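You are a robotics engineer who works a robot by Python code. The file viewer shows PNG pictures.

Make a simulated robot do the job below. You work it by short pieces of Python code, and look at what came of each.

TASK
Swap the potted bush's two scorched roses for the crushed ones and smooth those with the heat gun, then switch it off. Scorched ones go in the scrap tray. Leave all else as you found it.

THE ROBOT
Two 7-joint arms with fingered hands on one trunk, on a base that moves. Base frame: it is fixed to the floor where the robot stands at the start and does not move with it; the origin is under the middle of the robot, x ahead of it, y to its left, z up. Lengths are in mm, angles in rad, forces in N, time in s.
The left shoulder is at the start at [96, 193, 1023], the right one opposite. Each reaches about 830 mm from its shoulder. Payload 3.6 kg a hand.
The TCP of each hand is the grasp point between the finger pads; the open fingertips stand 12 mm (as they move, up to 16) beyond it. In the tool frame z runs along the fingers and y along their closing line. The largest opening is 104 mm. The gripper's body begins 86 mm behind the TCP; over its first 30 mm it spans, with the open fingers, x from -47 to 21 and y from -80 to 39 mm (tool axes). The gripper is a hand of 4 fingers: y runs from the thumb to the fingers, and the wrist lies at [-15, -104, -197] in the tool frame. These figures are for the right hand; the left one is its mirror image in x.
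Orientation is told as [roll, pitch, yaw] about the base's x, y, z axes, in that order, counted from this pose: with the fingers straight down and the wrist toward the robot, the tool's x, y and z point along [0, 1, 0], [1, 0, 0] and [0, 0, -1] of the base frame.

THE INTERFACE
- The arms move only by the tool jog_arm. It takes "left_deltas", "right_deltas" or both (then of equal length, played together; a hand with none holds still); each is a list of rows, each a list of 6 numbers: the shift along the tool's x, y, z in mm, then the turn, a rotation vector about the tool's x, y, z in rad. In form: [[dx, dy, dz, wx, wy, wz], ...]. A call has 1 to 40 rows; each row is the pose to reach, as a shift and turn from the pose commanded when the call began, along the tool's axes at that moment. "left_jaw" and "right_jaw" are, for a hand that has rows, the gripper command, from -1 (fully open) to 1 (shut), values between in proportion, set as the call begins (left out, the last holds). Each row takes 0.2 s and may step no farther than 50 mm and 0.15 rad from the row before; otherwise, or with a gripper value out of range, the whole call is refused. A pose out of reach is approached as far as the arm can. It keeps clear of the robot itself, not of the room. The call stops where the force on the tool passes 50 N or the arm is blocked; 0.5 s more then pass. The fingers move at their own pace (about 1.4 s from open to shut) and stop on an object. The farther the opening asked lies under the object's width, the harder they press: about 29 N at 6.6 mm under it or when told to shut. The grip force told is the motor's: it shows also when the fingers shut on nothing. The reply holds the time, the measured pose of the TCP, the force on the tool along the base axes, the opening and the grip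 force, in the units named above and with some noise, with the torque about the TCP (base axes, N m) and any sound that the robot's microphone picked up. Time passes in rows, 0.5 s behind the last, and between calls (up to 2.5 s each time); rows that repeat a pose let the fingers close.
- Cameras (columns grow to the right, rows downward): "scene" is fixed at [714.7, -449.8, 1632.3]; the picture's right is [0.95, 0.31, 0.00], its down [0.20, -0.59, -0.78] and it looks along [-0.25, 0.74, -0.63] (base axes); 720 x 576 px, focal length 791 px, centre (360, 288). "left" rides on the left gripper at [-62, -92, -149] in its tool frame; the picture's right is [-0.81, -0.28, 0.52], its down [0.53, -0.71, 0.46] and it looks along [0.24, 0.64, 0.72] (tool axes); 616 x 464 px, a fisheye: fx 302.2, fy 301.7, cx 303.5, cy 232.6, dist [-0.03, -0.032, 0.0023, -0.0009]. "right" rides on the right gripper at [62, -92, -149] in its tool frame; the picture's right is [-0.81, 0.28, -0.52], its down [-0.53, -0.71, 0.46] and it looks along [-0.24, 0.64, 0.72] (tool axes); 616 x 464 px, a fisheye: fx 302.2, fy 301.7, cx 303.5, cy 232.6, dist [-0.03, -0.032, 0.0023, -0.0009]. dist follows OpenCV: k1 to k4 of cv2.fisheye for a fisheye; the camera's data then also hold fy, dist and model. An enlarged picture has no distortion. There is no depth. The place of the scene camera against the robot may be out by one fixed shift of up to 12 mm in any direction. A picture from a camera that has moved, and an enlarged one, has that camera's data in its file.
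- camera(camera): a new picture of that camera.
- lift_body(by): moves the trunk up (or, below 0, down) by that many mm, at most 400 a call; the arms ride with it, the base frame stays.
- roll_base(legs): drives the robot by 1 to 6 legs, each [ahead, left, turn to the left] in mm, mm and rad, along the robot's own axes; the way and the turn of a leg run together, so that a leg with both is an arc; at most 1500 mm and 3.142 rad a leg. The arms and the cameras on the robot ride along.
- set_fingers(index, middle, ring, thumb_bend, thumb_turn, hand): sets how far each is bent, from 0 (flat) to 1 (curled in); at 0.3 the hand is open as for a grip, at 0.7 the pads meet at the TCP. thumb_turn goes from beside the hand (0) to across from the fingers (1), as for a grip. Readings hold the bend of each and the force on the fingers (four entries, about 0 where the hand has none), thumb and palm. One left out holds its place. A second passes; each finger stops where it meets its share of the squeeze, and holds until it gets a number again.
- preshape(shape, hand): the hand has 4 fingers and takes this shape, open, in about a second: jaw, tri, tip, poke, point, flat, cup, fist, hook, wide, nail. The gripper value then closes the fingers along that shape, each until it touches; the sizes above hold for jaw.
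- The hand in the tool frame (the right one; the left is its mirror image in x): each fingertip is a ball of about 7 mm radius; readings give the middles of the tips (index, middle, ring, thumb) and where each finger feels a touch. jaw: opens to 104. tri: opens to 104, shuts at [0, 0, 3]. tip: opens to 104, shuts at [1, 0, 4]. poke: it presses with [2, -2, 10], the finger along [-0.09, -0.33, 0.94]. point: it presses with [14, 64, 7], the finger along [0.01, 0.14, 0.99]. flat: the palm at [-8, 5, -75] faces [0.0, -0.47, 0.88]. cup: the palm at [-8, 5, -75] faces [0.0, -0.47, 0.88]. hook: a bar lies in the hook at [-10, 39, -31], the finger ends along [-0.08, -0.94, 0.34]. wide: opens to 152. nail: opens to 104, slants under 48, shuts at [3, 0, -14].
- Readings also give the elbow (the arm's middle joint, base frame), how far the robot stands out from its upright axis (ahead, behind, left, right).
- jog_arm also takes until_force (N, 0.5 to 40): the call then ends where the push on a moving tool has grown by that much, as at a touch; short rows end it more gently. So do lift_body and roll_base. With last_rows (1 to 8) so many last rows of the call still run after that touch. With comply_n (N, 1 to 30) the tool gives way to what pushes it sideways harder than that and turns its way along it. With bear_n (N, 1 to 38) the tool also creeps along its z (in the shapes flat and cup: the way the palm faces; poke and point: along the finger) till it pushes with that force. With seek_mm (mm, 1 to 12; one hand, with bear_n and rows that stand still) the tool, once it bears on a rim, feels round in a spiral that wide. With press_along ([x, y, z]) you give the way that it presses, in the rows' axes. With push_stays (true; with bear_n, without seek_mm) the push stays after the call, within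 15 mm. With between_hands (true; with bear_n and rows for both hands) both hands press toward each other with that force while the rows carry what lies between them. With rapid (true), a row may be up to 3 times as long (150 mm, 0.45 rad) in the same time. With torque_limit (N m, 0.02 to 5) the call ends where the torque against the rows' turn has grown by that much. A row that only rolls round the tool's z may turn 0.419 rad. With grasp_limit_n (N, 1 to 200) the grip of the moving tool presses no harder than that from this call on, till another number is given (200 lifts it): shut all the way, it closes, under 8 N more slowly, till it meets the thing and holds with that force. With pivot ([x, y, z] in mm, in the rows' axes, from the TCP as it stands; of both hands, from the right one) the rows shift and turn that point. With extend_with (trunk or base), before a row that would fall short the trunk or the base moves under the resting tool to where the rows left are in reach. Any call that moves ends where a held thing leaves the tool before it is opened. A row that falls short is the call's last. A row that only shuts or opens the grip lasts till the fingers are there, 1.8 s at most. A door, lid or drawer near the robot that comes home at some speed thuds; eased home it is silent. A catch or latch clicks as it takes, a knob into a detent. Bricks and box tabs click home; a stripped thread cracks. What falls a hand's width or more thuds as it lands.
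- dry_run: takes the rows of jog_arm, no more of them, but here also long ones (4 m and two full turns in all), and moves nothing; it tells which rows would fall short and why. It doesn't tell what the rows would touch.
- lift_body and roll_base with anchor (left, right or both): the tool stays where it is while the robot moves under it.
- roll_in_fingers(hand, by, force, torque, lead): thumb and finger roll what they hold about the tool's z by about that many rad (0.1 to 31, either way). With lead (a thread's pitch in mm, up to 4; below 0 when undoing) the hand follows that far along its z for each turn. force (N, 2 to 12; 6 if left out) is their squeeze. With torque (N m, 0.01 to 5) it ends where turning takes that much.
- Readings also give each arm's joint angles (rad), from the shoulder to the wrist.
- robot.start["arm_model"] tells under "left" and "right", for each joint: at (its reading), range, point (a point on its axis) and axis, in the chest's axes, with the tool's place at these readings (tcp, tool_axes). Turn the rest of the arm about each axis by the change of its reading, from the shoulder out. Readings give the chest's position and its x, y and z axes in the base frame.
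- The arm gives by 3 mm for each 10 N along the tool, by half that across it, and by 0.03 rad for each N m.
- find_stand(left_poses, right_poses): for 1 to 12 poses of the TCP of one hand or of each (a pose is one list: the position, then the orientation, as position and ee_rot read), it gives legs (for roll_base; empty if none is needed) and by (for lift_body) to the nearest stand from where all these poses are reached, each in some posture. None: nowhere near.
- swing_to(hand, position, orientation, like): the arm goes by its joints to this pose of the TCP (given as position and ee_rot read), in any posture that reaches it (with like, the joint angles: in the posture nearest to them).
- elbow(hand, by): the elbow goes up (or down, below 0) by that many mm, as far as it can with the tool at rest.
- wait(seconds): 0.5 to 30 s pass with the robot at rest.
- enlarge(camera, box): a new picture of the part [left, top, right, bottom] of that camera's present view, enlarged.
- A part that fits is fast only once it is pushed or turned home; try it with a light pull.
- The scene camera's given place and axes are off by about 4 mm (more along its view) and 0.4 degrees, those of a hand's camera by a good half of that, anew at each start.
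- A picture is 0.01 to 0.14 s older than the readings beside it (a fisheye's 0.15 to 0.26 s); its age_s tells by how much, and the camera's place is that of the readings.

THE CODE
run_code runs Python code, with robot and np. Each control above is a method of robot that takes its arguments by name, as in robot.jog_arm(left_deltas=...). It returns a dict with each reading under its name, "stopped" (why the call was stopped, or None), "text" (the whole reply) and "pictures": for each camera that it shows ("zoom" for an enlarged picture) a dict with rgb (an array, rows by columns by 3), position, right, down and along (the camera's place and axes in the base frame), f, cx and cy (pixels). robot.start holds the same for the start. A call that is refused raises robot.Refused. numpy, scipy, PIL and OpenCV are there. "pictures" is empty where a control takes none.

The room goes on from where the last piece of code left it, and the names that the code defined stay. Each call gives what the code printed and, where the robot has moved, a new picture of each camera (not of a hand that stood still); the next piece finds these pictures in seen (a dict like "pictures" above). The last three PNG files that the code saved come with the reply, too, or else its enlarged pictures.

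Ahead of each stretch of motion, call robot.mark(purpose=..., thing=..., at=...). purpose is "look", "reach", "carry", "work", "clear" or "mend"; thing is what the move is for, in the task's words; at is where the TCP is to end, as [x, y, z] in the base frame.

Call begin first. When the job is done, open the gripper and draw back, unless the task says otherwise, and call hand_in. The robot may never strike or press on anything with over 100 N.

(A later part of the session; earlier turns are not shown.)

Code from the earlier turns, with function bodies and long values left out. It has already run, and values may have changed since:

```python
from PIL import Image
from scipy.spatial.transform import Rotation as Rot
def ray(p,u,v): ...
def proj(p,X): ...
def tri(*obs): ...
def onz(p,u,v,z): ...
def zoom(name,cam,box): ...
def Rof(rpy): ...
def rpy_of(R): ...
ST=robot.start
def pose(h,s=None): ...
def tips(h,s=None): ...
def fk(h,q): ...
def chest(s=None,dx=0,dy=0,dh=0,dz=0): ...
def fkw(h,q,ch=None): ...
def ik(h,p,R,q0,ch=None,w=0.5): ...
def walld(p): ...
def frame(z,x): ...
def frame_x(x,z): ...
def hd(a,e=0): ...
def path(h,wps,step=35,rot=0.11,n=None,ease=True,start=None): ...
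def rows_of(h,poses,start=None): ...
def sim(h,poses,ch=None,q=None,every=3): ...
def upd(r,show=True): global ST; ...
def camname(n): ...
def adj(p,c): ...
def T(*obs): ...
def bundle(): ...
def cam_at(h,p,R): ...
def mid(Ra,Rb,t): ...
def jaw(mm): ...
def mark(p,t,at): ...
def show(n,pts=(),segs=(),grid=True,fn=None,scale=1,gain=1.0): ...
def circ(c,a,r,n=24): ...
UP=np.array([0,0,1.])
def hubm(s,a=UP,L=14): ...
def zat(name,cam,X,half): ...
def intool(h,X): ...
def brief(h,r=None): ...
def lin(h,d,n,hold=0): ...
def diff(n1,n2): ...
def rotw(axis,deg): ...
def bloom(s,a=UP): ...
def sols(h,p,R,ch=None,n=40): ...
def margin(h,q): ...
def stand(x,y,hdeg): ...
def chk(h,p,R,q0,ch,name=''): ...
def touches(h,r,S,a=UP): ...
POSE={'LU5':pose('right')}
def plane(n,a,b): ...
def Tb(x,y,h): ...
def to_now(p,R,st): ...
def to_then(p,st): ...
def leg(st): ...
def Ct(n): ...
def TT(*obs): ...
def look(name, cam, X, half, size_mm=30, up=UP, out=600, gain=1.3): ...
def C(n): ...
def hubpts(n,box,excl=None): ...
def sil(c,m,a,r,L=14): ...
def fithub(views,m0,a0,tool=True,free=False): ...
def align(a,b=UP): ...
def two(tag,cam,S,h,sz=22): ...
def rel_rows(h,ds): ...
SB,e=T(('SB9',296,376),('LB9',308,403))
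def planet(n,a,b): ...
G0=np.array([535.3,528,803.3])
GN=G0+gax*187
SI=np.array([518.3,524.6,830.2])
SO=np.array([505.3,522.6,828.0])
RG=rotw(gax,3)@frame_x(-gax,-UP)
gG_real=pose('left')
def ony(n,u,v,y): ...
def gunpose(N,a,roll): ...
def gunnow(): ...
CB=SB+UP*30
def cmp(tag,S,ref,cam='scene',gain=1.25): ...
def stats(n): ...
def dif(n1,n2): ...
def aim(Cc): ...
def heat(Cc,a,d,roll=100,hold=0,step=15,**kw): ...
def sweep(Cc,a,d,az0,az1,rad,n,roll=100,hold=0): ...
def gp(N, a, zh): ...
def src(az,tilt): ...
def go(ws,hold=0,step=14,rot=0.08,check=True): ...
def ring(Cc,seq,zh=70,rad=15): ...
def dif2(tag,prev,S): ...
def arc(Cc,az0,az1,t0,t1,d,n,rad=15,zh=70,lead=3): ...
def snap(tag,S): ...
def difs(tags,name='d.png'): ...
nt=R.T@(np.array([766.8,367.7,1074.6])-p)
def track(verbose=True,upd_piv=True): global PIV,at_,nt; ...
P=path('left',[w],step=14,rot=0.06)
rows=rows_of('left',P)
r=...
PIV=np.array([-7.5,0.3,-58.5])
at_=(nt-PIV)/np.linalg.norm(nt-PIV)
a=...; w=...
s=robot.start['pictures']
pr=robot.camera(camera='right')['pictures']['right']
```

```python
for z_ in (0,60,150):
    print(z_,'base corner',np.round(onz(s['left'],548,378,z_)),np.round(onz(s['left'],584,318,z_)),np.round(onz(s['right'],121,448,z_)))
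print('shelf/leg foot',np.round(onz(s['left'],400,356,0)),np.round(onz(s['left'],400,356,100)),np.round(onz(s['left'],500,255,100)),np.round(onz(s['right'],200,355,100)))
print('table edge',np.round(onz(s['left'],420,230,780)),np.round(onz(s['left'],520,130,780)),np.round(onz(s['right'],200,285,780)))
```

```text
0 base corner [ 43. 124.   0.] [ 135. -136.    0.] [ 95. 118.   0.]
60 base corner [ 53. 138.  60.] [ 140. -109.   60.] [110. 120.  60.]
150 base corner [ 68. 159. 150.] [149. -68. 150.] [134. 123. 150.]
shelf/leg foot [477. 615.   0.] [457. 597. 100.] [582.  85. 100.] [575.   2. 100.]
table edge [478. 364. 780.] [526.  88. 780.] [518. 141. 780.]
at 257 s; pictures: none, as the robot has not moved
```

```python
def arc(Cc,az0,az1,t0,t1,d,n,rad=15,zh=65,lead=3,d1=None):
    azs=np.linspace(az0,az1,n);ts=np.linspace(t0,t1,n);dd=np.linspace(d,d1 or d,n)
    P=[gp(Cc+hd(az)*rad-src(az,t)*d_,src(az,t),zh) for az,t,d_ in zip(azs,ts,dd)]
    p0,R0_=pose('left');dp=p0-P[0][0];dr=Rot.from_matrix(R0_@P[0][1].T).as_rotvec()
    for i in range(min(lead,n)):
        s=1-(i+1)/(lead+1);P[i]=(P[i][0]+dp*s,Rot.from_rotvec(dr*s).as_matrix()@P[i][1])
    rows=rows_of('left',P);d_=robot.dry_run(left_deltas=rows)
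    if 'every row is in reach' not in d_['text']: print(d_['text']);raise RuntimeError('reach')
    mark('work','crushed rose',P[-1][0]);r=upd(robot.jog_arm(left_deltas=rows),False);brief('left',r);return r
r=arc(CB,260,282,42,20,126,20,rad=13,lead=6,d1=102);snap('hB6',SB)
mark('work','crushed rose',pose('left')[0]);r=upd(robot.roll_base(legs=[[60,0,0]],anchor='left'),False);brief('left',r);print(r['robot x, y, heading'])
track();aim(CB);cmp('hB7',SB,'ShB4');snap('hB7',SB);difs(['hB4','hB6','hB7'])
```

```text
left t 261.2 pos [867.5, 378.8, 1249.1] F [-0.6, 0.7, -4.0] meanF None M [0.14, -0.18, -0.01] open 0.0 44.1 ff [20.8, 9.7, 14.7, 0.0, 42.1, 0.4] 
  tips [[-5.4, 1.3, -5.2], [9.0, -19.3, -27.0], [24.9, -18.9, -23.3], [-4.1, -9.6, 1.4]] touch [[-10.4, 22.8, -56.3], [9.6, 20.0, -47.8], [27.1, 18.2, -49.2], [-5.0, -23.1, -59.2]] stopped None
left t 263.3 pos [867.6, 379.2, 1249.4] F [0.3, -0.5, -3.5] meanF None M [0.14, -0.18, -0.02] open 0.0 43.4 ff [20.7, 9.6, 14.5, 0.0, 41.9, 0.3] 
  tips [[-5.4, 1.3, -5.2], [9.0, -19.3, -27.0], [24.9, -18.9, -23.3], [-4.1, -9.6, 1.4]] touch [[-9.7, 23.3, -56.2], [9.7, 19.4, -47.2], [27.3, 17.9, -49.2], [-4.8, -22.7, -58.9]] stopped None
[198.5, -82.7, 0.168]
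track [('Ltrk', 174, 227, 20.7), ('Strk', 193, 216, 22.8), ('Rtrk', 179, 243, 22.9)] [-138.054   15.974  -57.295] [0.9, 1.6, 1.9] nt [-138.054   15.974  -57.295] at [-0.993  0.119  0.009]
axial 105 miss [ 7.3 -7.1 -3. ]
ShB7 (87574, array([ 88.5, 108. , 121.7]), 'sat 0.273', 'bg', array([125., 119., 106.])) ref (85535, array([ 91.3, 111.8, 125.8]), 'sat 0.274', 'bg', array([126., 120., 107.]))
at 263 s; pictures: scene, right, left, trk.png, cmpShB7.png, d.png
```

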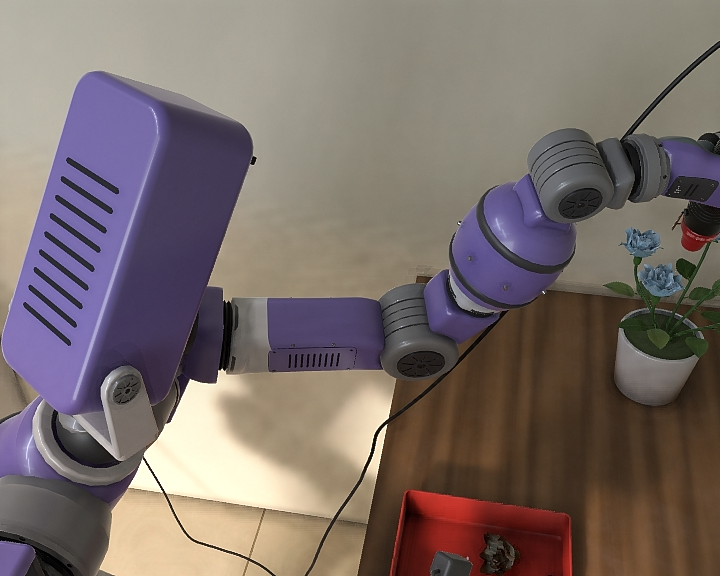

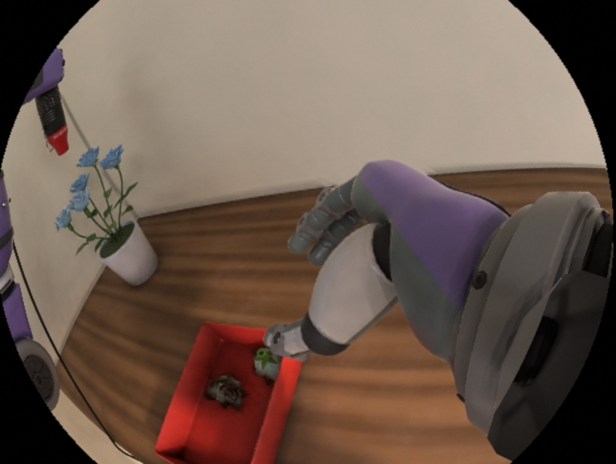

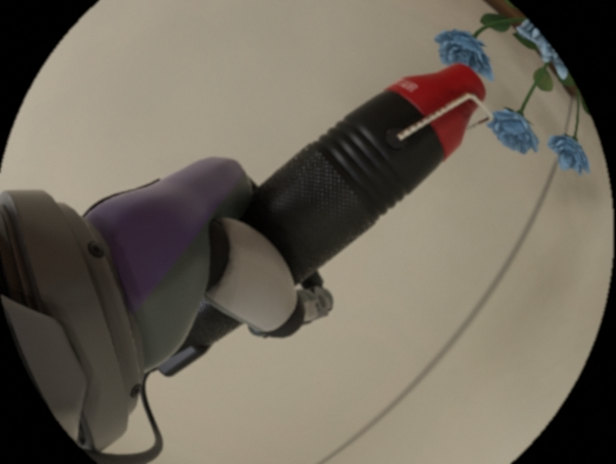

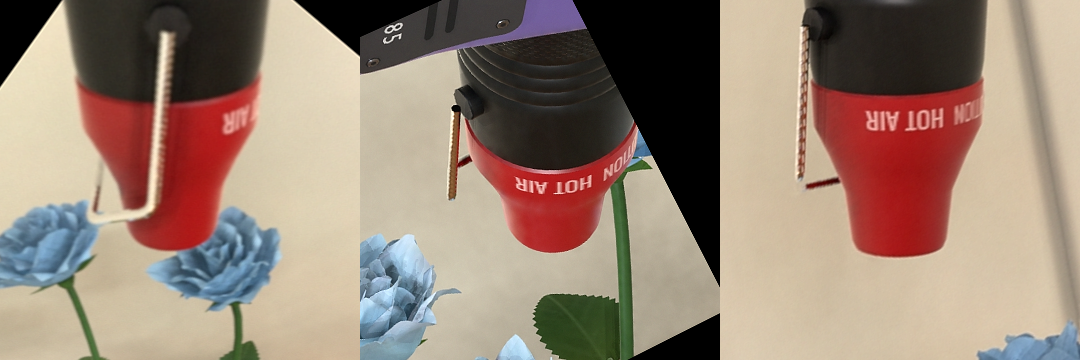

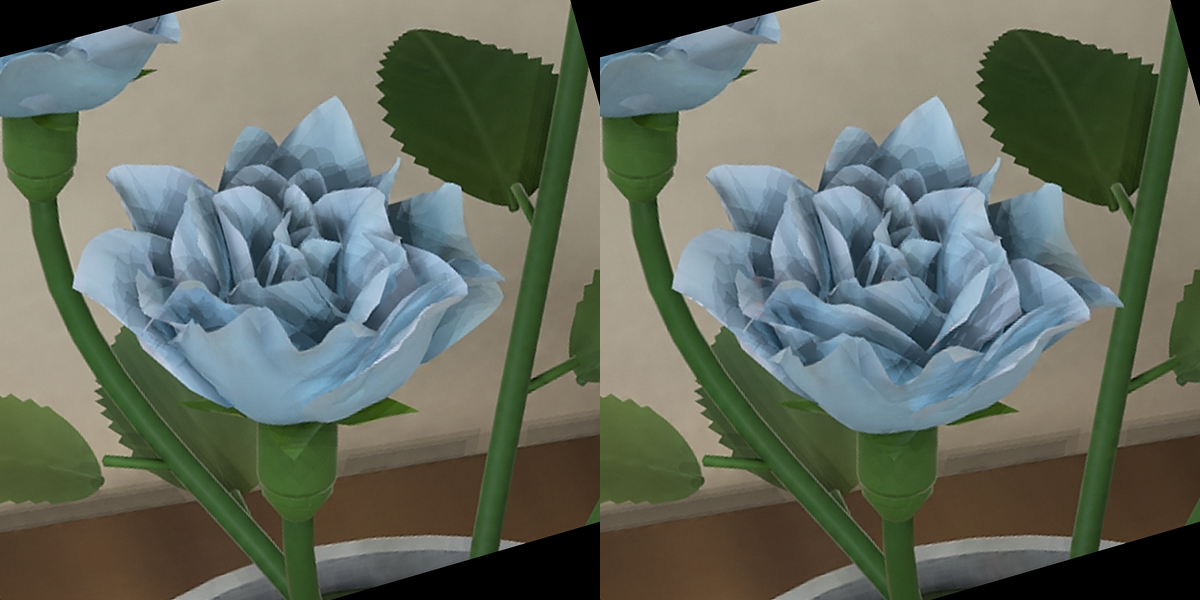

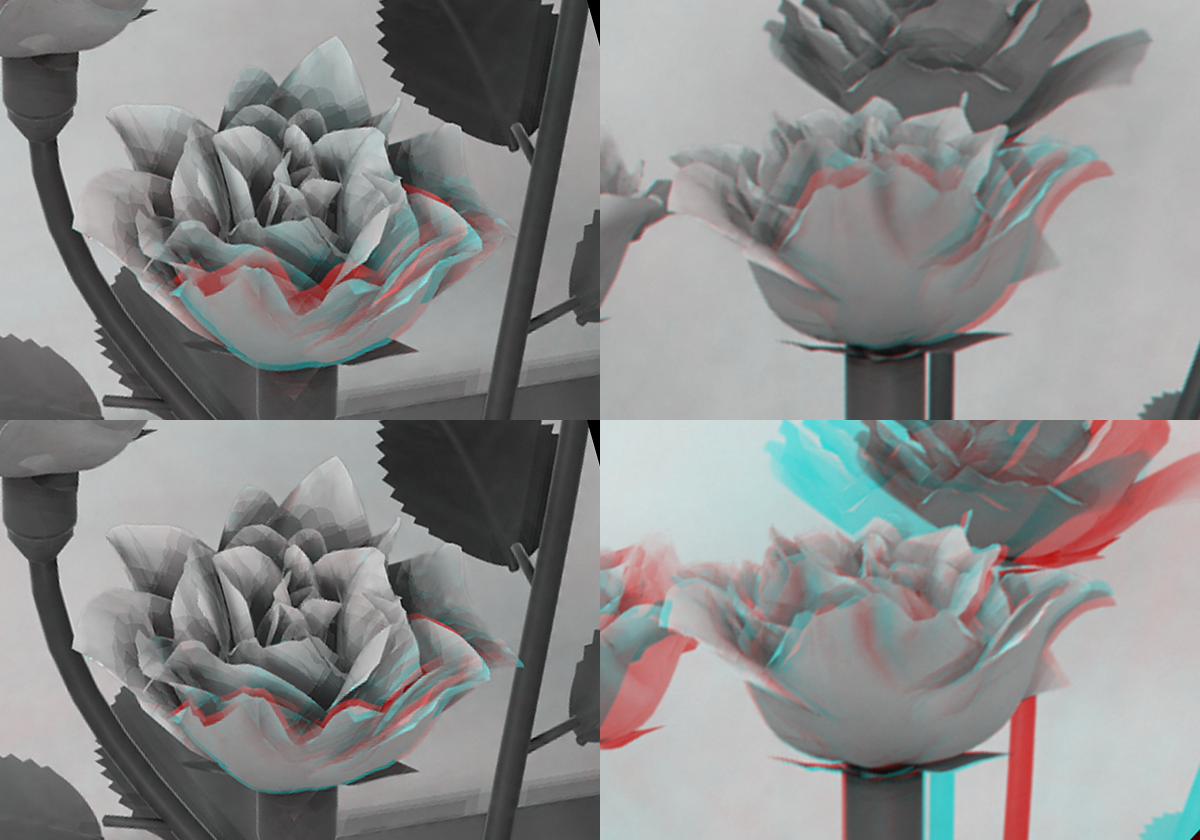

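```python
r=arc(CB,282,290,20,18,100,10,rad=14);snap('hB8',SB)
r=arc(CB,290,312,18,16,99,12,rad=14);track();aim(CB);cmp('hB9',SB,'ShB7');snap('hB9',SB);difs(['hB7','hB8','hB9'])
```

```text
left t 265.5 pos [876.7, 390.7, 1247.8] F [0.5, 0.7, -2.9] meanF None M [0.16, -0.18, -0.02] open 0.0 43.3 ff [20.6, 9.7, 14.4, 0.0, 41.8, 0.4] 
  tips [[-5.4, 1.3, -5.2], [9.0, -19.3, -27.0], [24.9, -18.9, -23.3], [-4.1, -9.6, 1.4]] touch [[-8.9, 23.7, -56.0], [10.8, 20.6, -47.0], [26.8, 17.8, -49.3], [-4.4, -23.3, -58.2]] stopped None
left t 268.3 pos [900.6, 415.9, 1239.5] F [0.3, -0.1, -3.3] meanF None M [0.18, -0.17, 0.0] open 0.0 42.9 ff [20.6, 9.6, 14.3, 0.1, 41.6, 0.2] 
  tips [[-5.4, 1.3, -5.2], [9.0, -19.3, -27.0], [24.9, -18.9, -23.3], [-4.1, -9.6, 1.4]] touch [[-9.6, 23.9, -56.4], [9.7, 19.3, -47.0], [26.2, 18.5, -48.8], [-4.6, -23.3, -58.6]] stopped None
track [('Ltrk', 177, 221, 22.1), ('Strk', 184, 220, 22.9), ('Rtrk', 167, 231, 23.5)] [-135.886   14.696  -57.284] [0.7, 2.1, 2.2] nt [-135.886   14.696  -57.284] at [-0.994  0.111  0.009]
axial 102 miss [ 8.5 -8.4 -3.5]
ShB9 (88053, array([ 86.8, 106.3, 119.9]), 'sat 0.276', 'bg', array([125., 120., 106.])) ref (87581, array([ 88.5, 108. , 121.7]), 'sat 0.273', 'bg', array([125., 119., 106.]))
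at 268 s; pictures: scene, left, trk.png, cmpShB9.png, d.png
```

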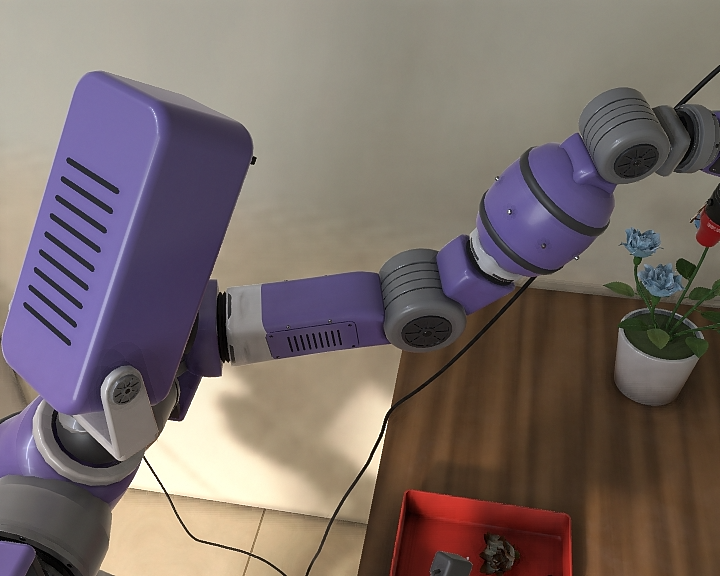

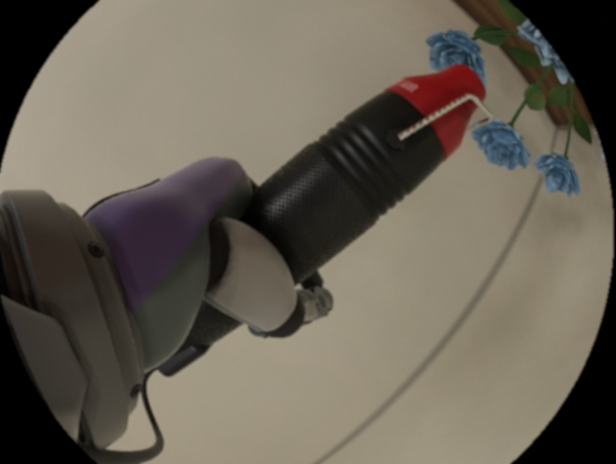

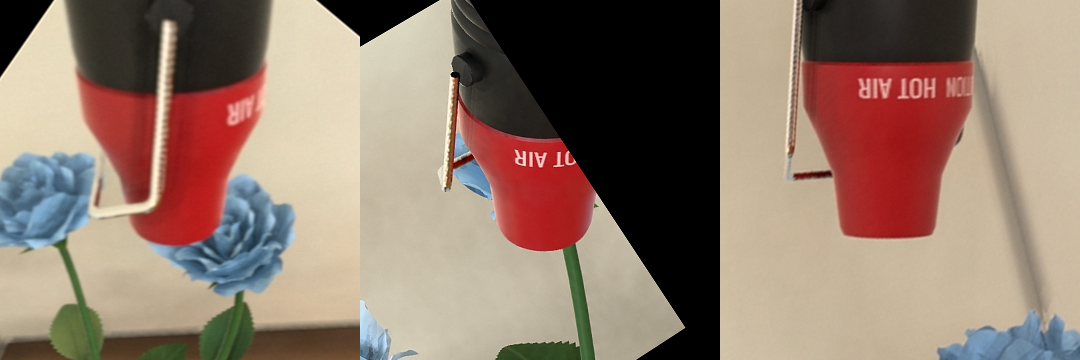

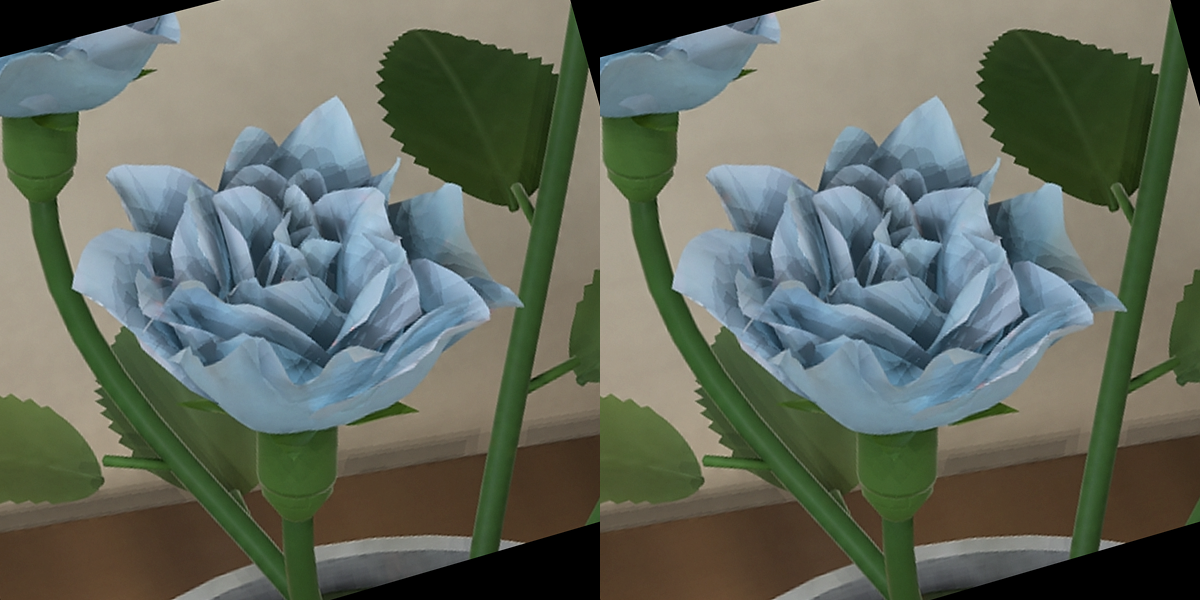

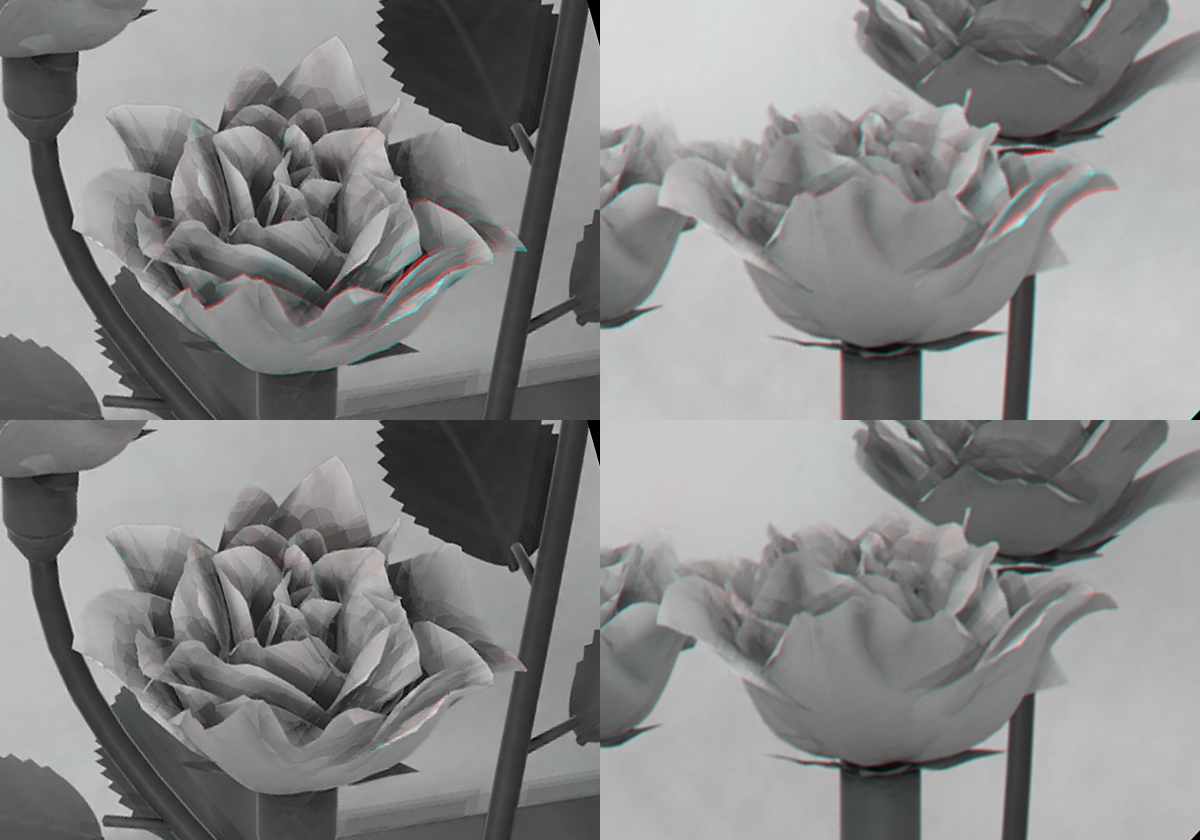

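```python
look('Rb2a','right',np.array([880,478,1059.]),24,size_mm=45)
r=arc(CB,312,400,16,8,98,14,rad=12,d1=95);snap('hB10',SB)
r=arc(CB,40,80,8,13,95,18,rad=12,d1=96);track();aim(CB);cmp('hB11',SB,'ShB9');snap('hB11',SB);difs(['hB9','hB10','hB11'])
```

```text
left t 271.6 pos [878.6, 501.0, 1232.3] F [0.0, -0.4, -2.0] meanF None M [0.2, -0.15, -0.02] open 0.0 43.2 ff [20.2, 9.6, 14.0, 0.1, 41.4, 0.2] 
  tips [[-5.6, -0.1, -4.9], [9.0, -19.3, -27.0], [24.6, -19.2, -23.5], [-4.1, -9.6, 1.4]] touch [[-10.6, 22.3, -55.7], [9.9, 19.8, -47.8], [27.6, 18.1, -48.6], [-5.5, -23.0, -57.6]] stopped None
left t 277.0 pos [857.2, 538.1, 1220.6] F [-0.7, -0.4, -2.6] meanF None M [0.19, -0.15, -0.02] open 0.0 42.3 ff [19.9, 9.6, 14.0, 0.0, 41.3, 0.3] 
  tips [[-5.6, -0.1, -4.9], [9.0, -19.3, -27.0], [24.6, -19.2, -23.5], [-4.1, -9.6, 1.4]] touch [[-9.2, 22.4, -54.9], [9.6, 19.7, -46.7], [26.6, 17.9, -49.1], [-5.6, -23.8, -58.0]] stopped None
track [('Ltrk', 174, 238, 22.0), ('Strk', 191, 249, 23.4), ('Rtrk', 178, 244, 23.7)] [-138.363   15.376  -55.561] [1.0, 2.1, 1.9] nt [-138.363   15.376  -55.561] at [-0.993  0.114  0.022]
axial 95 miss [ 4.  14.3 -3.3]
ShB11 (88073, array([ 92.5, 113.1, 128.1]), 'sat 0.278', 'bg', array([124., 119., 106.])) ref (88044, array([ 86.8, 106.3, 119.9]), 'sat 0.276', 'bg', array([125., 120., 106.]))
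at 277 s; pictures: scene, left, trk.png, cmpShB11.png, d.png
```

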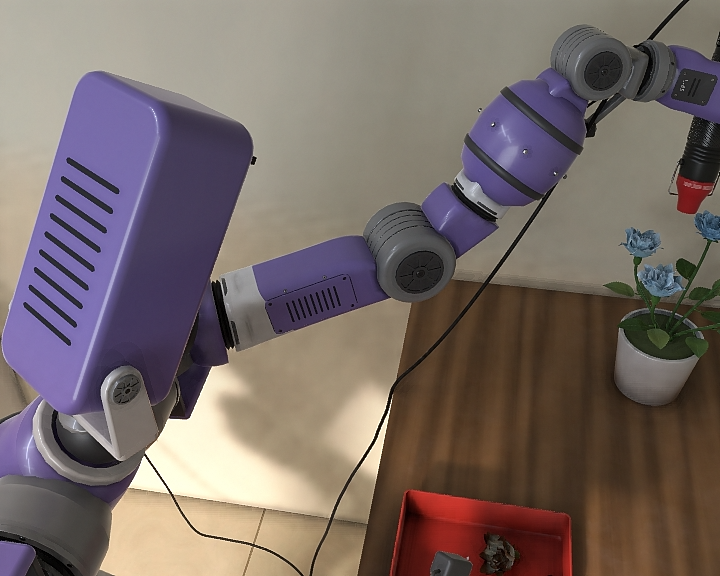

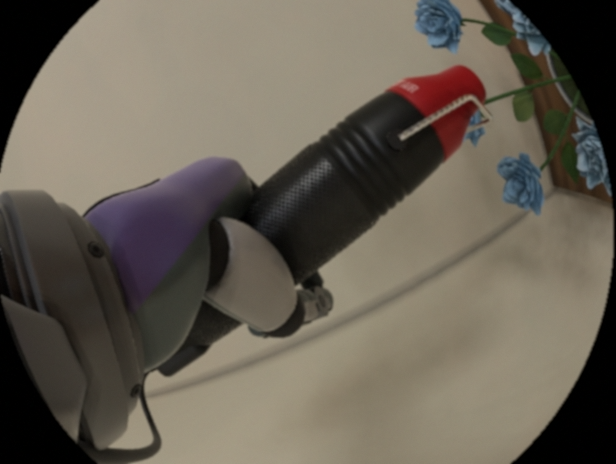

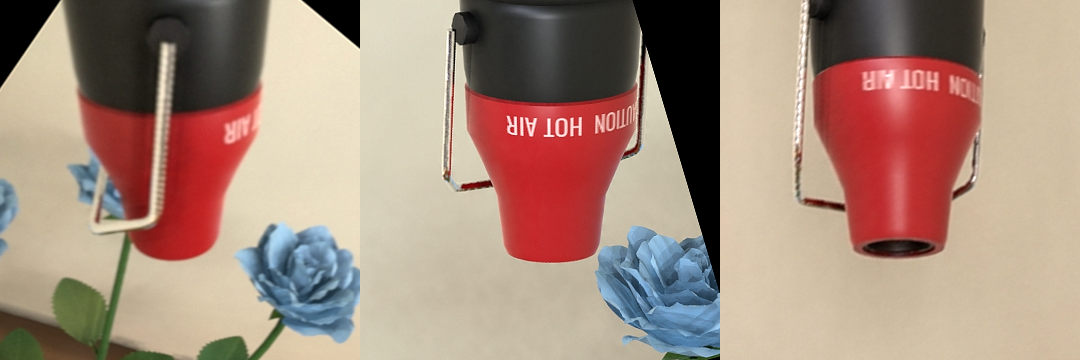

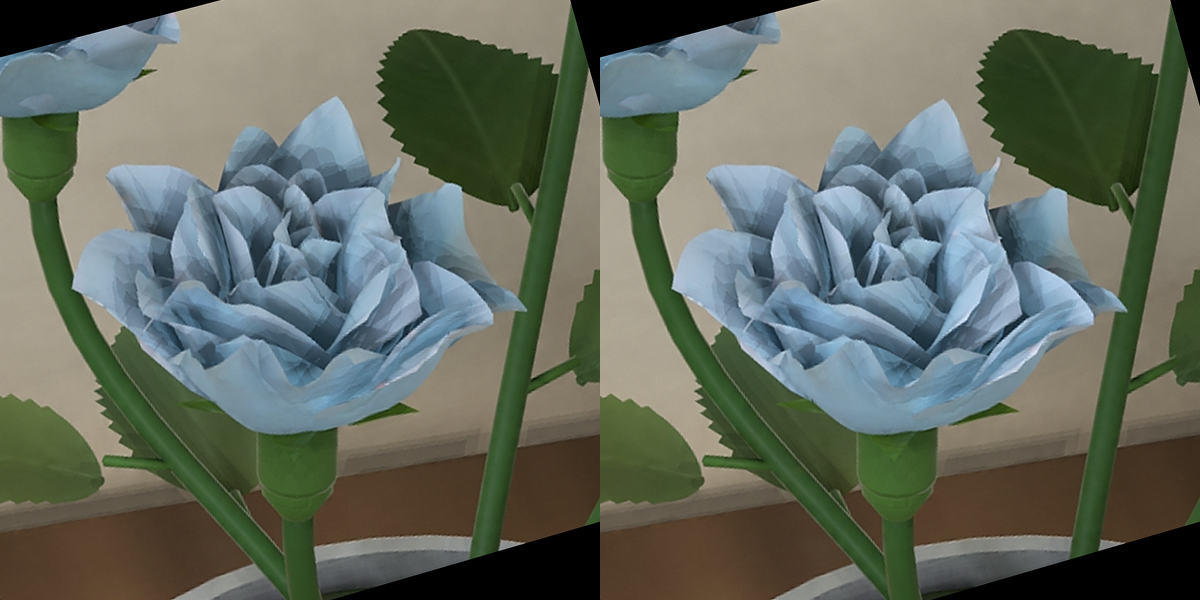

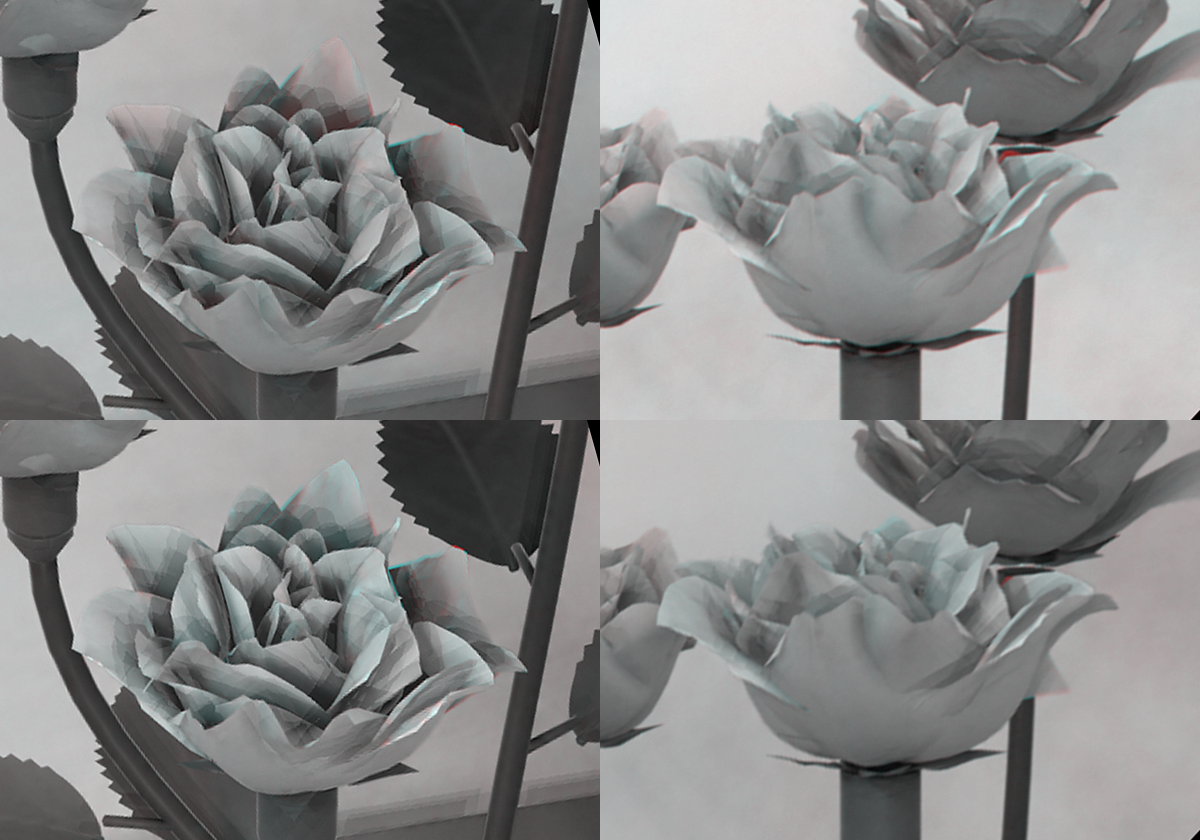

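```python
r=arc(CB,80,92,13,14,97,8,rad=12);cmp('hB12',SB,'ShB0');snap('hB12',SB);difs(['hB11','hB12'])
print(ST['right_joint angles'],ST['left_joint angles'],pose('right'))
```

```text
left t 279.2 pos [843.7, 543.4, 1223.6] F [0.7, 0.5, -2.5] meanF None M [0.19, -0.11, 0.02] open 0.0 42.3 ff [19.8, 9.6, 14.0, 0.0, 41.3, 0.3] 
  tips [[-5.6, -0.1, -4.9], [9.0, -19.3, -27.0], [24.6, -19.2, -23.5], [-4.1, -9.6, 1.4]] touch [[-9.4, 23.8, -56.1], [9.5, 20.0, -46.4], [27.1, 18.9, -48.9], [-4.4, -24.0, -57.8]] stopped None
ShB12 (88100, array([ 93.5, 114.2, 129.4]), 'sat 0.277', 'bg', array([123., 118., 105.])) ref (80802, array([ 89.8, 110. , 123.9]), 'sat 0.276', 'bg', array([126., 120., 107.]))
[2.218, 0.963, -1.426, 2.089, -2.012, 0.747, -1.401] [2.258, 0.433, 0.058, 0.916, 0.14, -1.161, -1.585] (array([759.9, -19.7, 959.3]), array([[-0.048,  0.997, -0.068],
       [ 0.611,  0.083,  0.787],
       [ 0.79 , -0.004, -0.613]]))
at 279 s; pictures: scene, left, cmpShB12.png, d.png
```

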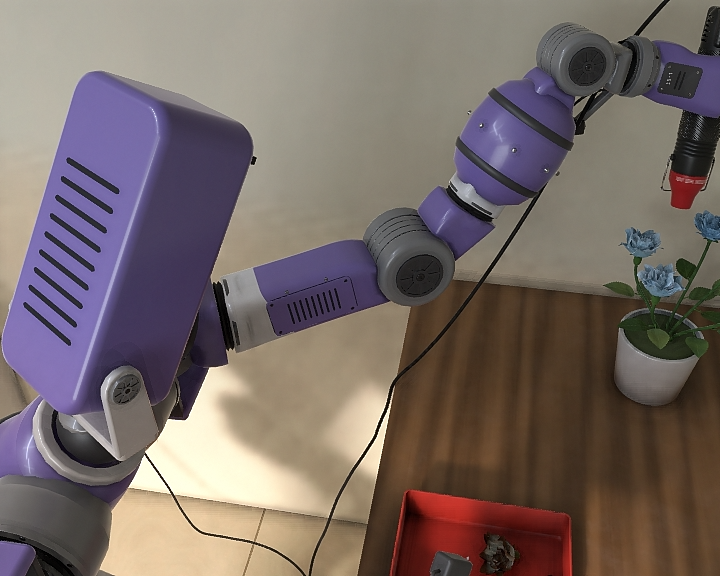

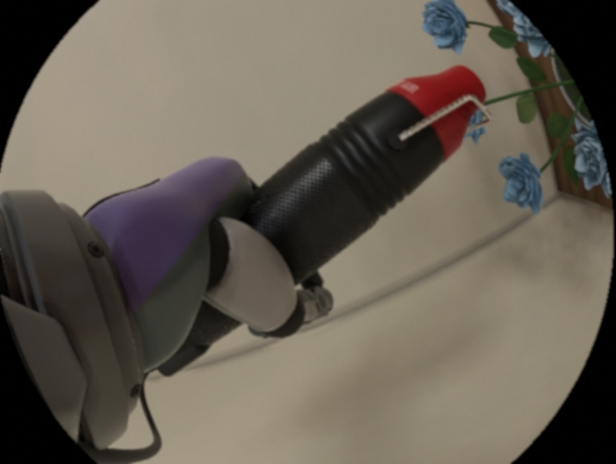

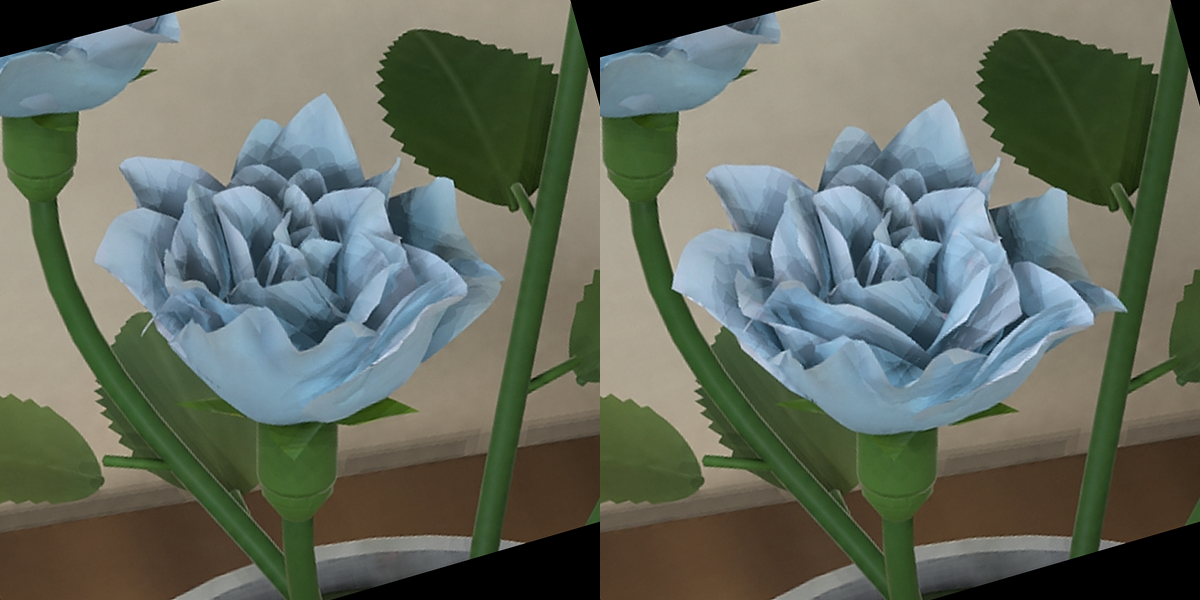

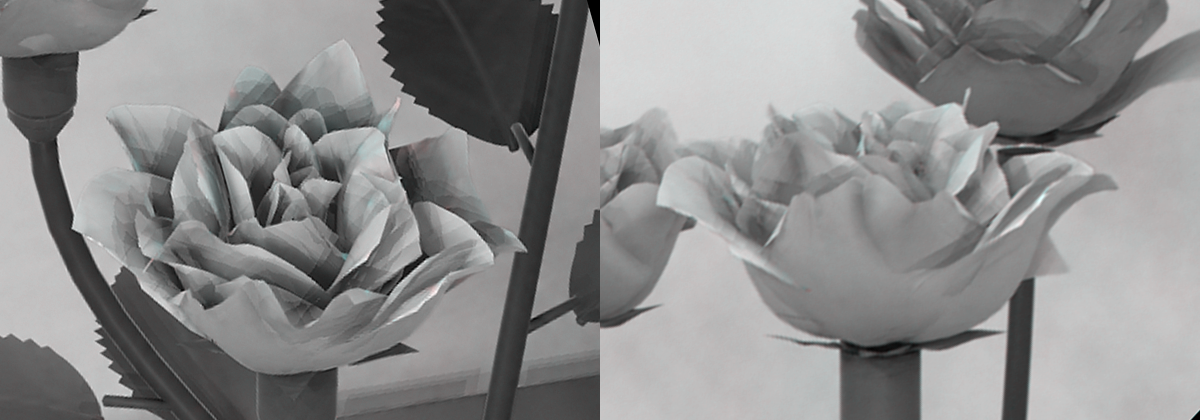

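```python
pL,RL_=POSE['Ltrk']
c1,e1=T(('Strk',92,182),('Rtrk',84,200),('Ltrk',155,222));c2,e2=T(('Strk',278,152),('Rtrk',254,186),('Ltrk',94,229))
print(RL_.T@(c1-pL),e1,RL_.T@(c2-pL),e2,np.linalg.norm(c1-c2))
lat=RL_.T@(c2-c1);lat-=at_*(lat@at_);lat/=np.linalg.norm(lat);m_=RL_.T@((c1+c2)/2-pL)-nt;print('bar mid rel nozzle',m_,m_@at_)
dn=m_-at_*(m_@at_);print('down',dn,np.linalg.norm(dn),'roll by mid',np.degrees(np.arctan2(-dn[1],dn[2])),'lat',lat,'roll by bar',np.degrees(np.arctan2(lat[2],lat[1])))
PIV=np.array([-7,0.0,-56.5]);at_=(nt-PIV)/np.linalg.norm(nt-PIV)
qL=np.array(ST['left_joint angles']);qR=np.array(ST['right_joint angles']);ch=chest()
for Gx,Gy in ((660,330),(700,300),(700,220),(660,250),(640,380)):
  for azL,azR in ((15,110),(0,105),(25,120)):
    Np=np.array([Gx,Gy,1000.]);print(Gx,Gy,azL,azR)
    q1=chk('left',*gp(Np,-UP,azL),qL,ch,'L0')
    q2=chk('left',Np+UP*132,frame_x(UP,hd(azL+45)),q1,ch,'L1')
    q3=chk('right',Np+UP*78,frame_x(UP,hd(azR)),qR,ch,'R ')
```

```text
[-125.509   -7.026  -65.377] [2.0, 4.6, 3.4] [-126.138   21.521  -28.003] [10.7, 13.2, 22.7] 47.033843083179185
bar mid rel nozzle [12.54  -8.129  8.871] -13.18650394710943
down [-0.557 -6.62   9.165] 11.31960865753553 roll by mid 35.84085575909141 lat [0.087 0.598 0.796] roll by bar 53.07662332740912
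660 330 15 110
   L0 left e0.0 m0.22 [ 1.64  0.39  0.51  1.96  1.09 -1.79 -1.89] el [491. 296. 894.] wr [ 498.  391. 1167.] wall [338. 245.]
   L1 left e0.0 m0.05 [ 1.54  0.29  0.1   2.46  0.05 -1.82 -1.46] el [497. 256. 862.] wr [ 471.  211. 1147.] wall [378. 419.]
   R  right e0.0 m0.26 [ 1.91 -0.09 -1.1   1.52 -2.61  0.56 -0.98] el [ 613. -155.  946.] wr [ 629.  109. 1063.] wall [801. 542.]
660 330 0 105
   L0 left e0.0 m0.09 [ 1.73  0.36  0.57  1.78  1.26 -1.92 -2.01] el [505. 291. 914.] wr [ 519.  431. 1167.] wall [344. 208.]
   L1 left e0.0 m0.07 [ 1.56  0.24  0.37  2.44  0.44 -1.85 -1.61] el [503. 248. 863.] wr [ 447.  264. 1147.] wall [387. 363.]
   R  right e0.0 m0.08 [ 1.88 -0.11 -1.09  1.57 -2.78  0.67 -0.85] el [ 608. -148.  938.] wr [ 610.  112. 1063.] wall [794. 536.]
660 330 25 120
   L0 left e0.0 m0.28 [ 1.6   0.41  0.45  2.07  0.93 -1.73 -1.8 ] el [483. 299. 885.] wr [ 490.  362. 1167.] wall [334. 272.]
   L1 left e0.0 m0.09 [ 1.57  0.32 -0.08  2.42 -0.2  -1.84 -1.36] el [499. 260. 869.] wr [ 494.  180. 1147.] wall [374. 453.]
   R  right e0.0 m0.38 [ 2.08 -0.03 -1.27  1.38 -2.04  0.28 -1.31] el [ 626. -170.  992.] wr [ 668.  107. 1063.] wall [818. 549.]
700 300 15 110
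   L0 left e0.0 m0.35 [ 1.64  0.37  0.37  1.93  1.02 -1.66 -1.87] el [496. 287. 891.] wr [ 538.  361. 1167.] wall [348. 280.]
   L1 left e0.0 m0.15 [ 1.56  0.23 -0.05  2.37 -0.09 -1.74 -1.41] el [509. 234. 862.] wr [ 511.  181. 1147.] wall [402. 454.]
   R  right e0.0 m0.42 [ 1.96  0.02 -1.12  1.49 -2.43  0.47 -1.08] el [ 625. -187.  958.] wr [ 669.   79. 1063.] wall [834. 577.]
700 300 0 105
   L0 left e0.0 m0.21 [ 1.72  0.32  0.46  1.75  1.2  -1.8  -2.03] el [512. 278. 910.] wr [ 559.  401. 1167.] wall [359. 243.]
   L1 left e0.0 m0.13 [ 1.55  0.17  0.21  2.38  0.29 -1.74 -1.59] el [511. 223. 859.] wr [ 487.  234. 1147.] wall [413. 398.]
   R  right e0.0 m0.22 [ 1.91 -0.01 -1.08  1.55 -2.64  0.59 -0.94] el [ 619. -179.  943.] wr [ 650.   82. 1063.] wall [826. 571.]
700 300 25 120
   L0 left e0.0 m0.41 [ 1.6   0.4   0.29  2.03  0.85 -1.6  -1.75] el [488. 292. 884.] wr [ 530.  332. 1167.] wall [342. 307.]
   L1 left e0.0 m0.21 [ 1.6   0.26 -0.21  2.3  -0.32 -1.77 -1.3 ] el [512. 240. 872.] wr [ 534.  150. 1147.] wall [397. 488.]
   R  right e0.0 m0.44 [ 2.05  0.04 -1.2   1.33 -1.63  0.31 -1.76] el [ 630. -190.  983.] wr [ 708.   77. 1063.] wall [838. 584.]
700 220 15 110
   L0 left e0.0 m0.40 [ 1.6   0.36  0.16  2.11  0.93 -1.58 -1.64] el [496. 277. 881.] wr [ 538.  281. 1167.] wall [357. 359.]
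   L1 left e0.0 m0.12 [ 1.66  0.23 -0.38  2.38 -0.25 -1.89 -1.2 ] el [526. 227. 887.] wr [ 511.  101. 1147.] wall [411. 533.]
   R  right e0.0 m0.50 [ 1.93  0.27 -1.1   1.75 -2.36  0.49 -1.06] el [ 631. -265.  950.] wr [ 669.   -1. 1063.] wall [912. 656.]
700 220 0 105
   L0 left e0.0 m0.34 [ 1.64  0.29  0.28  1.96  1.18 -1.66 -1.83] el [509. 264. 888.] wr [ 559.  321. 1167.] wall [372. 322.]
   L1 left e0.0 m0.05 [ 1.58  0.18 -0.11  2.46  0.1  -1.81 -1.35] el [518. 218. 866.] wr [ 487.  154. 1147.] wall [418. 478.]
   R  right e0.0 m0.30 [ 1.87  0.24 -1.05  1.81 -2.56  0.62 -0.93] el [ 627. -256.  935.] wr [ 650.    2. 1063.] wall [903. 650.]
700 220 25 120
   L0 left e0.0 m0.33 [ 1.6   0.37  0.09  2.19  0.72 -1.59 -1.53] el [496. 278. 881.] wr [ 530.  252. 1167.] wall [357. 386.]
   L1 left e0.0 m0.05 [ 1.72  0.22 -0.52  2.29 -0.45 -1.96 -1.13] el [534. 224. 901.] wr [ 534.   70. 1147.] wall [415. 567.]
   R  right e0.0 m0.70 [ 2.03  0.29 -1.2   1.6  -1.62  0.32 -1.68] el [ 636. -271.  979.] wr [ 708.   -3. 1063.] wall [918. 663.]
660 250 15 110
   L0 left e0.0 m0.31 [ 1.59  0.38  0.32  2.17  1.03 -1.7  -1.66] el [489. 287. 879.] wr [ 498.  311. 1167.] wall [347. 324.]
   L1 left e0.8 m0.00 [ 1.61  0.14 -0.18  2.51 -0.24 -1.95 -1.42] el [526. 206. 873.] wr [ 472.  131. 1148.] wall [432. 498.]
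   R  right e0.0 m0.32 [ 1.88  0.16 -1.08  1.81 -2.55  0.62 -0.95] el [ 626. -230.  935.] wr [ 629.   29. 1063.] wall [877. 621.]
660 250 0 105
   L0 left e0.0 m0.22 [ 1.64  0.33  0.41  2.01  1.26 -1.78 -1.81] el [502. 276. 888.] wr [ 519.  351. 1167.] wall [359. 287.]
   L1 left e11.1 m0.00 [ 1.75 -0.4   0.34  2.51 -0.19 -1.97 -2.13] el [552.  57. 920.] wr [ 454.  187. 1159.] wall [583. 441.]
   R  right e0.0 m0.15 [ 1.85  0.13 -1.06  1.86 -2.71  0.73 -0.84] el [ 622. -222.  926.] wr [ 610.   32. 1063.] wall [869. 615.]
660 250 25 120
   L0 left e0.0 m0.26 [ 1.58  0.39  0.24  2.25  0.84 -1.7  -1.56] el [487. 289. 878.] wr [ 490.  282. 1167.] wall [344. 351.]
   L1 left e0.0 m0.00 [ 1.67  0.23 -0.38  2.44 -0.42 -2.01 -1.27] el [527. 230. 890.] wr [ 494.  100. 1147.] wall [408. 532.]
   R  right e0.0 m0.62 [ 2.03  0.22 -1.23  1.67 -2.07  0.33 -1.24] el [ 636. -248.  978.] wr [ 668.   27. 1063.] wall [896. 628.]
640 380 15 110
   L0 left e0.0 m0.12 [ 1.7   0.43  0.63  1.85  1.11 -1.89 -2.  ] el [489. 310. 909.] wr [ 478.  441. 1167.] wall [324. 192.]
   L1 left e0.0 m0.08 [ 1.53  0.3   0.32  2.44  0.2  -1.8  -1.6 ] el [492. 263. 860.] wr [ 451.  261. 1147.] wall [370. 367.]
   R  right e0.0 m0.15 [ 1.92 -0.25 -1.11  1.36 -2.69  0.54 -0.96] el [ 593. -108.  952.] wr [ 609.  159. 1063.] wall [752. 490.]
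640 380 0 105
   L0 left e0.0 m0.00 [ 1.78  0.44  0.66  1.65  1.28 -2.01 -2.09] el [495. 314. 931.] wr [ 499.  481. 1167.] wall [321. 156.]
   L1 left e0.0 m0.13 [ 1.58  0.28  0.56  2.38  0.58 -1.88 -1.72] el [497. 266. 871.] wr [ 427.  314. 1147.] wall [369. 311.]
   R  right e0.0 m0.00 [ 1.88 -0.28 -1.09  1.4  -2.86  0.65 -0.85] el [ 586. -101.  943.] wr [ 590.  162. 1063.] wall [744. 483.]
640 380 25 120
   L0 left e0.0 m0.20 [ 1.64  0.44  0.59  1.96  0.98 -1.81 -1.92] el [481. 310. 897.] wr [ 470.  412. 1167.] wall [323. 220.]
   L1 left e0.0 m0.09 [ 1.53  0.33  0.15  2.42 -0.06 -1.78 -1.5 ] el [489. 267. 860.] wr [ 474.  230. 1147.] wall [366. 401.]
   R  right e0.0 m0.21 [ 2.08 -0.19 -1.26  1.22 -2.1   0.28 -1.29] el [ 608. -121.  994.] wr [ 648.  157. 1063.] wall [767. 497.]
at 279 s; pictures: none, as the robot has not moved
```

```python
print(ST['left_elbow'],ST['right_elbow'])
for Gx,Gy,Gz in ((760,270,1030),(780,250,1040),(740,280,1050)):
  for azL,azR in ((22,115),(15,112)):
    Np=np.array([Gx,Gy,Gz],float);print(Gx,Gy,Gz,azL,azR)
    q1=chk('left',*gp(Np,-UP,azL),qL,ch,'L0')
    q2=chk('left',Np+UP*132,frame_x(UP,hd(azL+45)),q1,ch,'L1')
    q3=chk('right',Np+UP*78,frame_x(UP,hd(azR)),qR,ch,'R ')
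print('place');q=chk('left',*gG_real,q2,ch,'place') if isinstance(gG_real,tuple) else print(gG_real)
print(RG,gG_real,G0,GN,SI,SO)
```

```text
[518.2, 302.1, 1066.1] [564.0, -459.3, 1031.3]
760 270 1030 22 115
   L0 left e0.0 m0.52 [ 1.75  0.35  0.13  1.82  0.8  -1.49 -1.77] el [516. 278. 920.] wr [ 592.  311. 1197.] wall [359. 337.]
   L1 left e0.0 m0.33 [ 1.73  0.18 -0.29  2.07 -0.32 -1.68 -1.24] el [538. 218. 906.] wr [ 587.  129. 1177.] wall [421. 516.]
   R  right e0.0 m0.46 [ 2.07  0.06 -1.09  1.23 -1.55  0.41 -1.88] el [ 633. -199.  993.] wr [ 749.   47. 1093.] wall [847. 619.]
760 270 1030 15 112
   L0 left e0.0 m0.48 [ 1.77  0.33  0.19  1.75  0.91 -1.53 -1.87] el [520. 274. 924.] wr [ 598.  331. 1197.] wall [364. 318.]
   L1 left e0.0 m0.37 [ 1.69  0.16 -0.18  2.12 -0.19 -1.64 -1.34] el [536. 214. 896.] wr [ 571.  151. 1177.] wall [425. 492.]
   R  right e0.0 m0.51 [ 2.15  0.11 -1.24  1.28 -1.72  0.3  -1.58] el [ 636. -212. 1014.] wr [ 737.   48. 1093.] wall [860. 617.]
780 250 1040 22 115
   L0 left e0.0 m0.55 [ 1.8   0.32  0.06  1.76  0.75 -1.45 -1.75] el [527. 267. 932.] wr [ 612.  291. 1207.] wall [371. 359.]
   L1 left e0.0 m0.35 [ 1.78  0.14 -0.35  1.97 -0.35 -1.66 -1.2 ] el [548. 206. 921.] wr [ 607.  109. 1187.] wall [434. 538.]
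   R  right e0.0 m0.47 [ 2.05  0.07 -1.    1.18 -1.48  0.49 -2.01] el [ 633. -203.  990.] wr [ 769.   27. 1103.] wall [851. 642.]
780 250 1040 15 112
   L0 left e0.0 m0.52 [ 1.81  0.3   0.12  1.7   0.87 -1.48 -1.85] el [530. 264. 936.] wr [ 618.  311. 1207.] wall [375. 340.]
   L1 left e0.0 m0.39 [ 1.75  0.12 -0.24  2.03 -0.23 -1.62 -1.3 ] el [545. 202. 910.] wr [ 591.  131. 1187.] wall [438. 514.]
   R  right e0.0 m0.52 [ 2.1   0.12 -1.11  1.24 -1.58  0.39 -1.8 ] el [ 636. -215. 1003.] wr [ 757.   28. 1103.] wall [864. 639.]
740 280 1050 22 115
   L0 left e0.0 m0.44 [ 1.8   0.37  0.16  1.83  0.82 -1.57 -1.76] el [518. 284. 935.] wr [ 572.  321. 1217.] wall [353. 324.]
   L1 left e0.0 m0.25 [ 1.79  0.24 -0.28  2.1  -0.25 -1.75 -1.25] el [540. 235. 925.] wr [ 567.  139. 1197.] wall [404. 503.]
   R  right e0.0 m0.47 [ 2.15  0.07 -1.17  1.27 -1.64  0.36 -1.67] el [ 635. -199. 1017.] wr [ 729.   57. 1113.] wall [848. 607.]
740 280 1050 15 112
   L0 left e0.0 m0.41 [ 1.82  0.35  0.22  1.76  0.93 -1.6  -1.85] el [522. 281. 940.] wr [ 578.  341. 1217.] wall [357. 305.]
   L1 left e0.0 m0.28 [ 1.76  0.22 -0.18  2.15 -0.11 -1.72 -1.33] el [537. 233. 917.] wr [ 551.  161. 1197.] wall [407. 479.]
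   R  right e0.0 m0.50 [ 2.2   0.09 -1.26  1.33 -1.89  0.31 -1.35] el [ 636. -207. 1030.] wr [ 717.   58. 1113.] wall [856. 604.]
place
   place left e0.0 m0.30 [ 1.38  0.16  0.64  1.65 -0.84 -1.7   0.47] el [474. 226. 815.] wr [600. 420. 989.] wall [404. 229.]
[[-0.992 -0.127 -0.007]
 [-0.127  0.991  0.052]
 [-0.     0.052 -0.999]] (array([599.4, 537.4, 798.2]), array([[-0.992, -0.129, -0.012],
       [-0.129,  0.99 ,  0.059],
       [ 0.004,  0.06 , -0.998]])) [535.3 528.  803.3] [720.784 551.761 803.3  ] [518.3 524.6 830.2] [505.3 522.6 828. ]
at 279 s; pictures: none, as the robot has not moved
```

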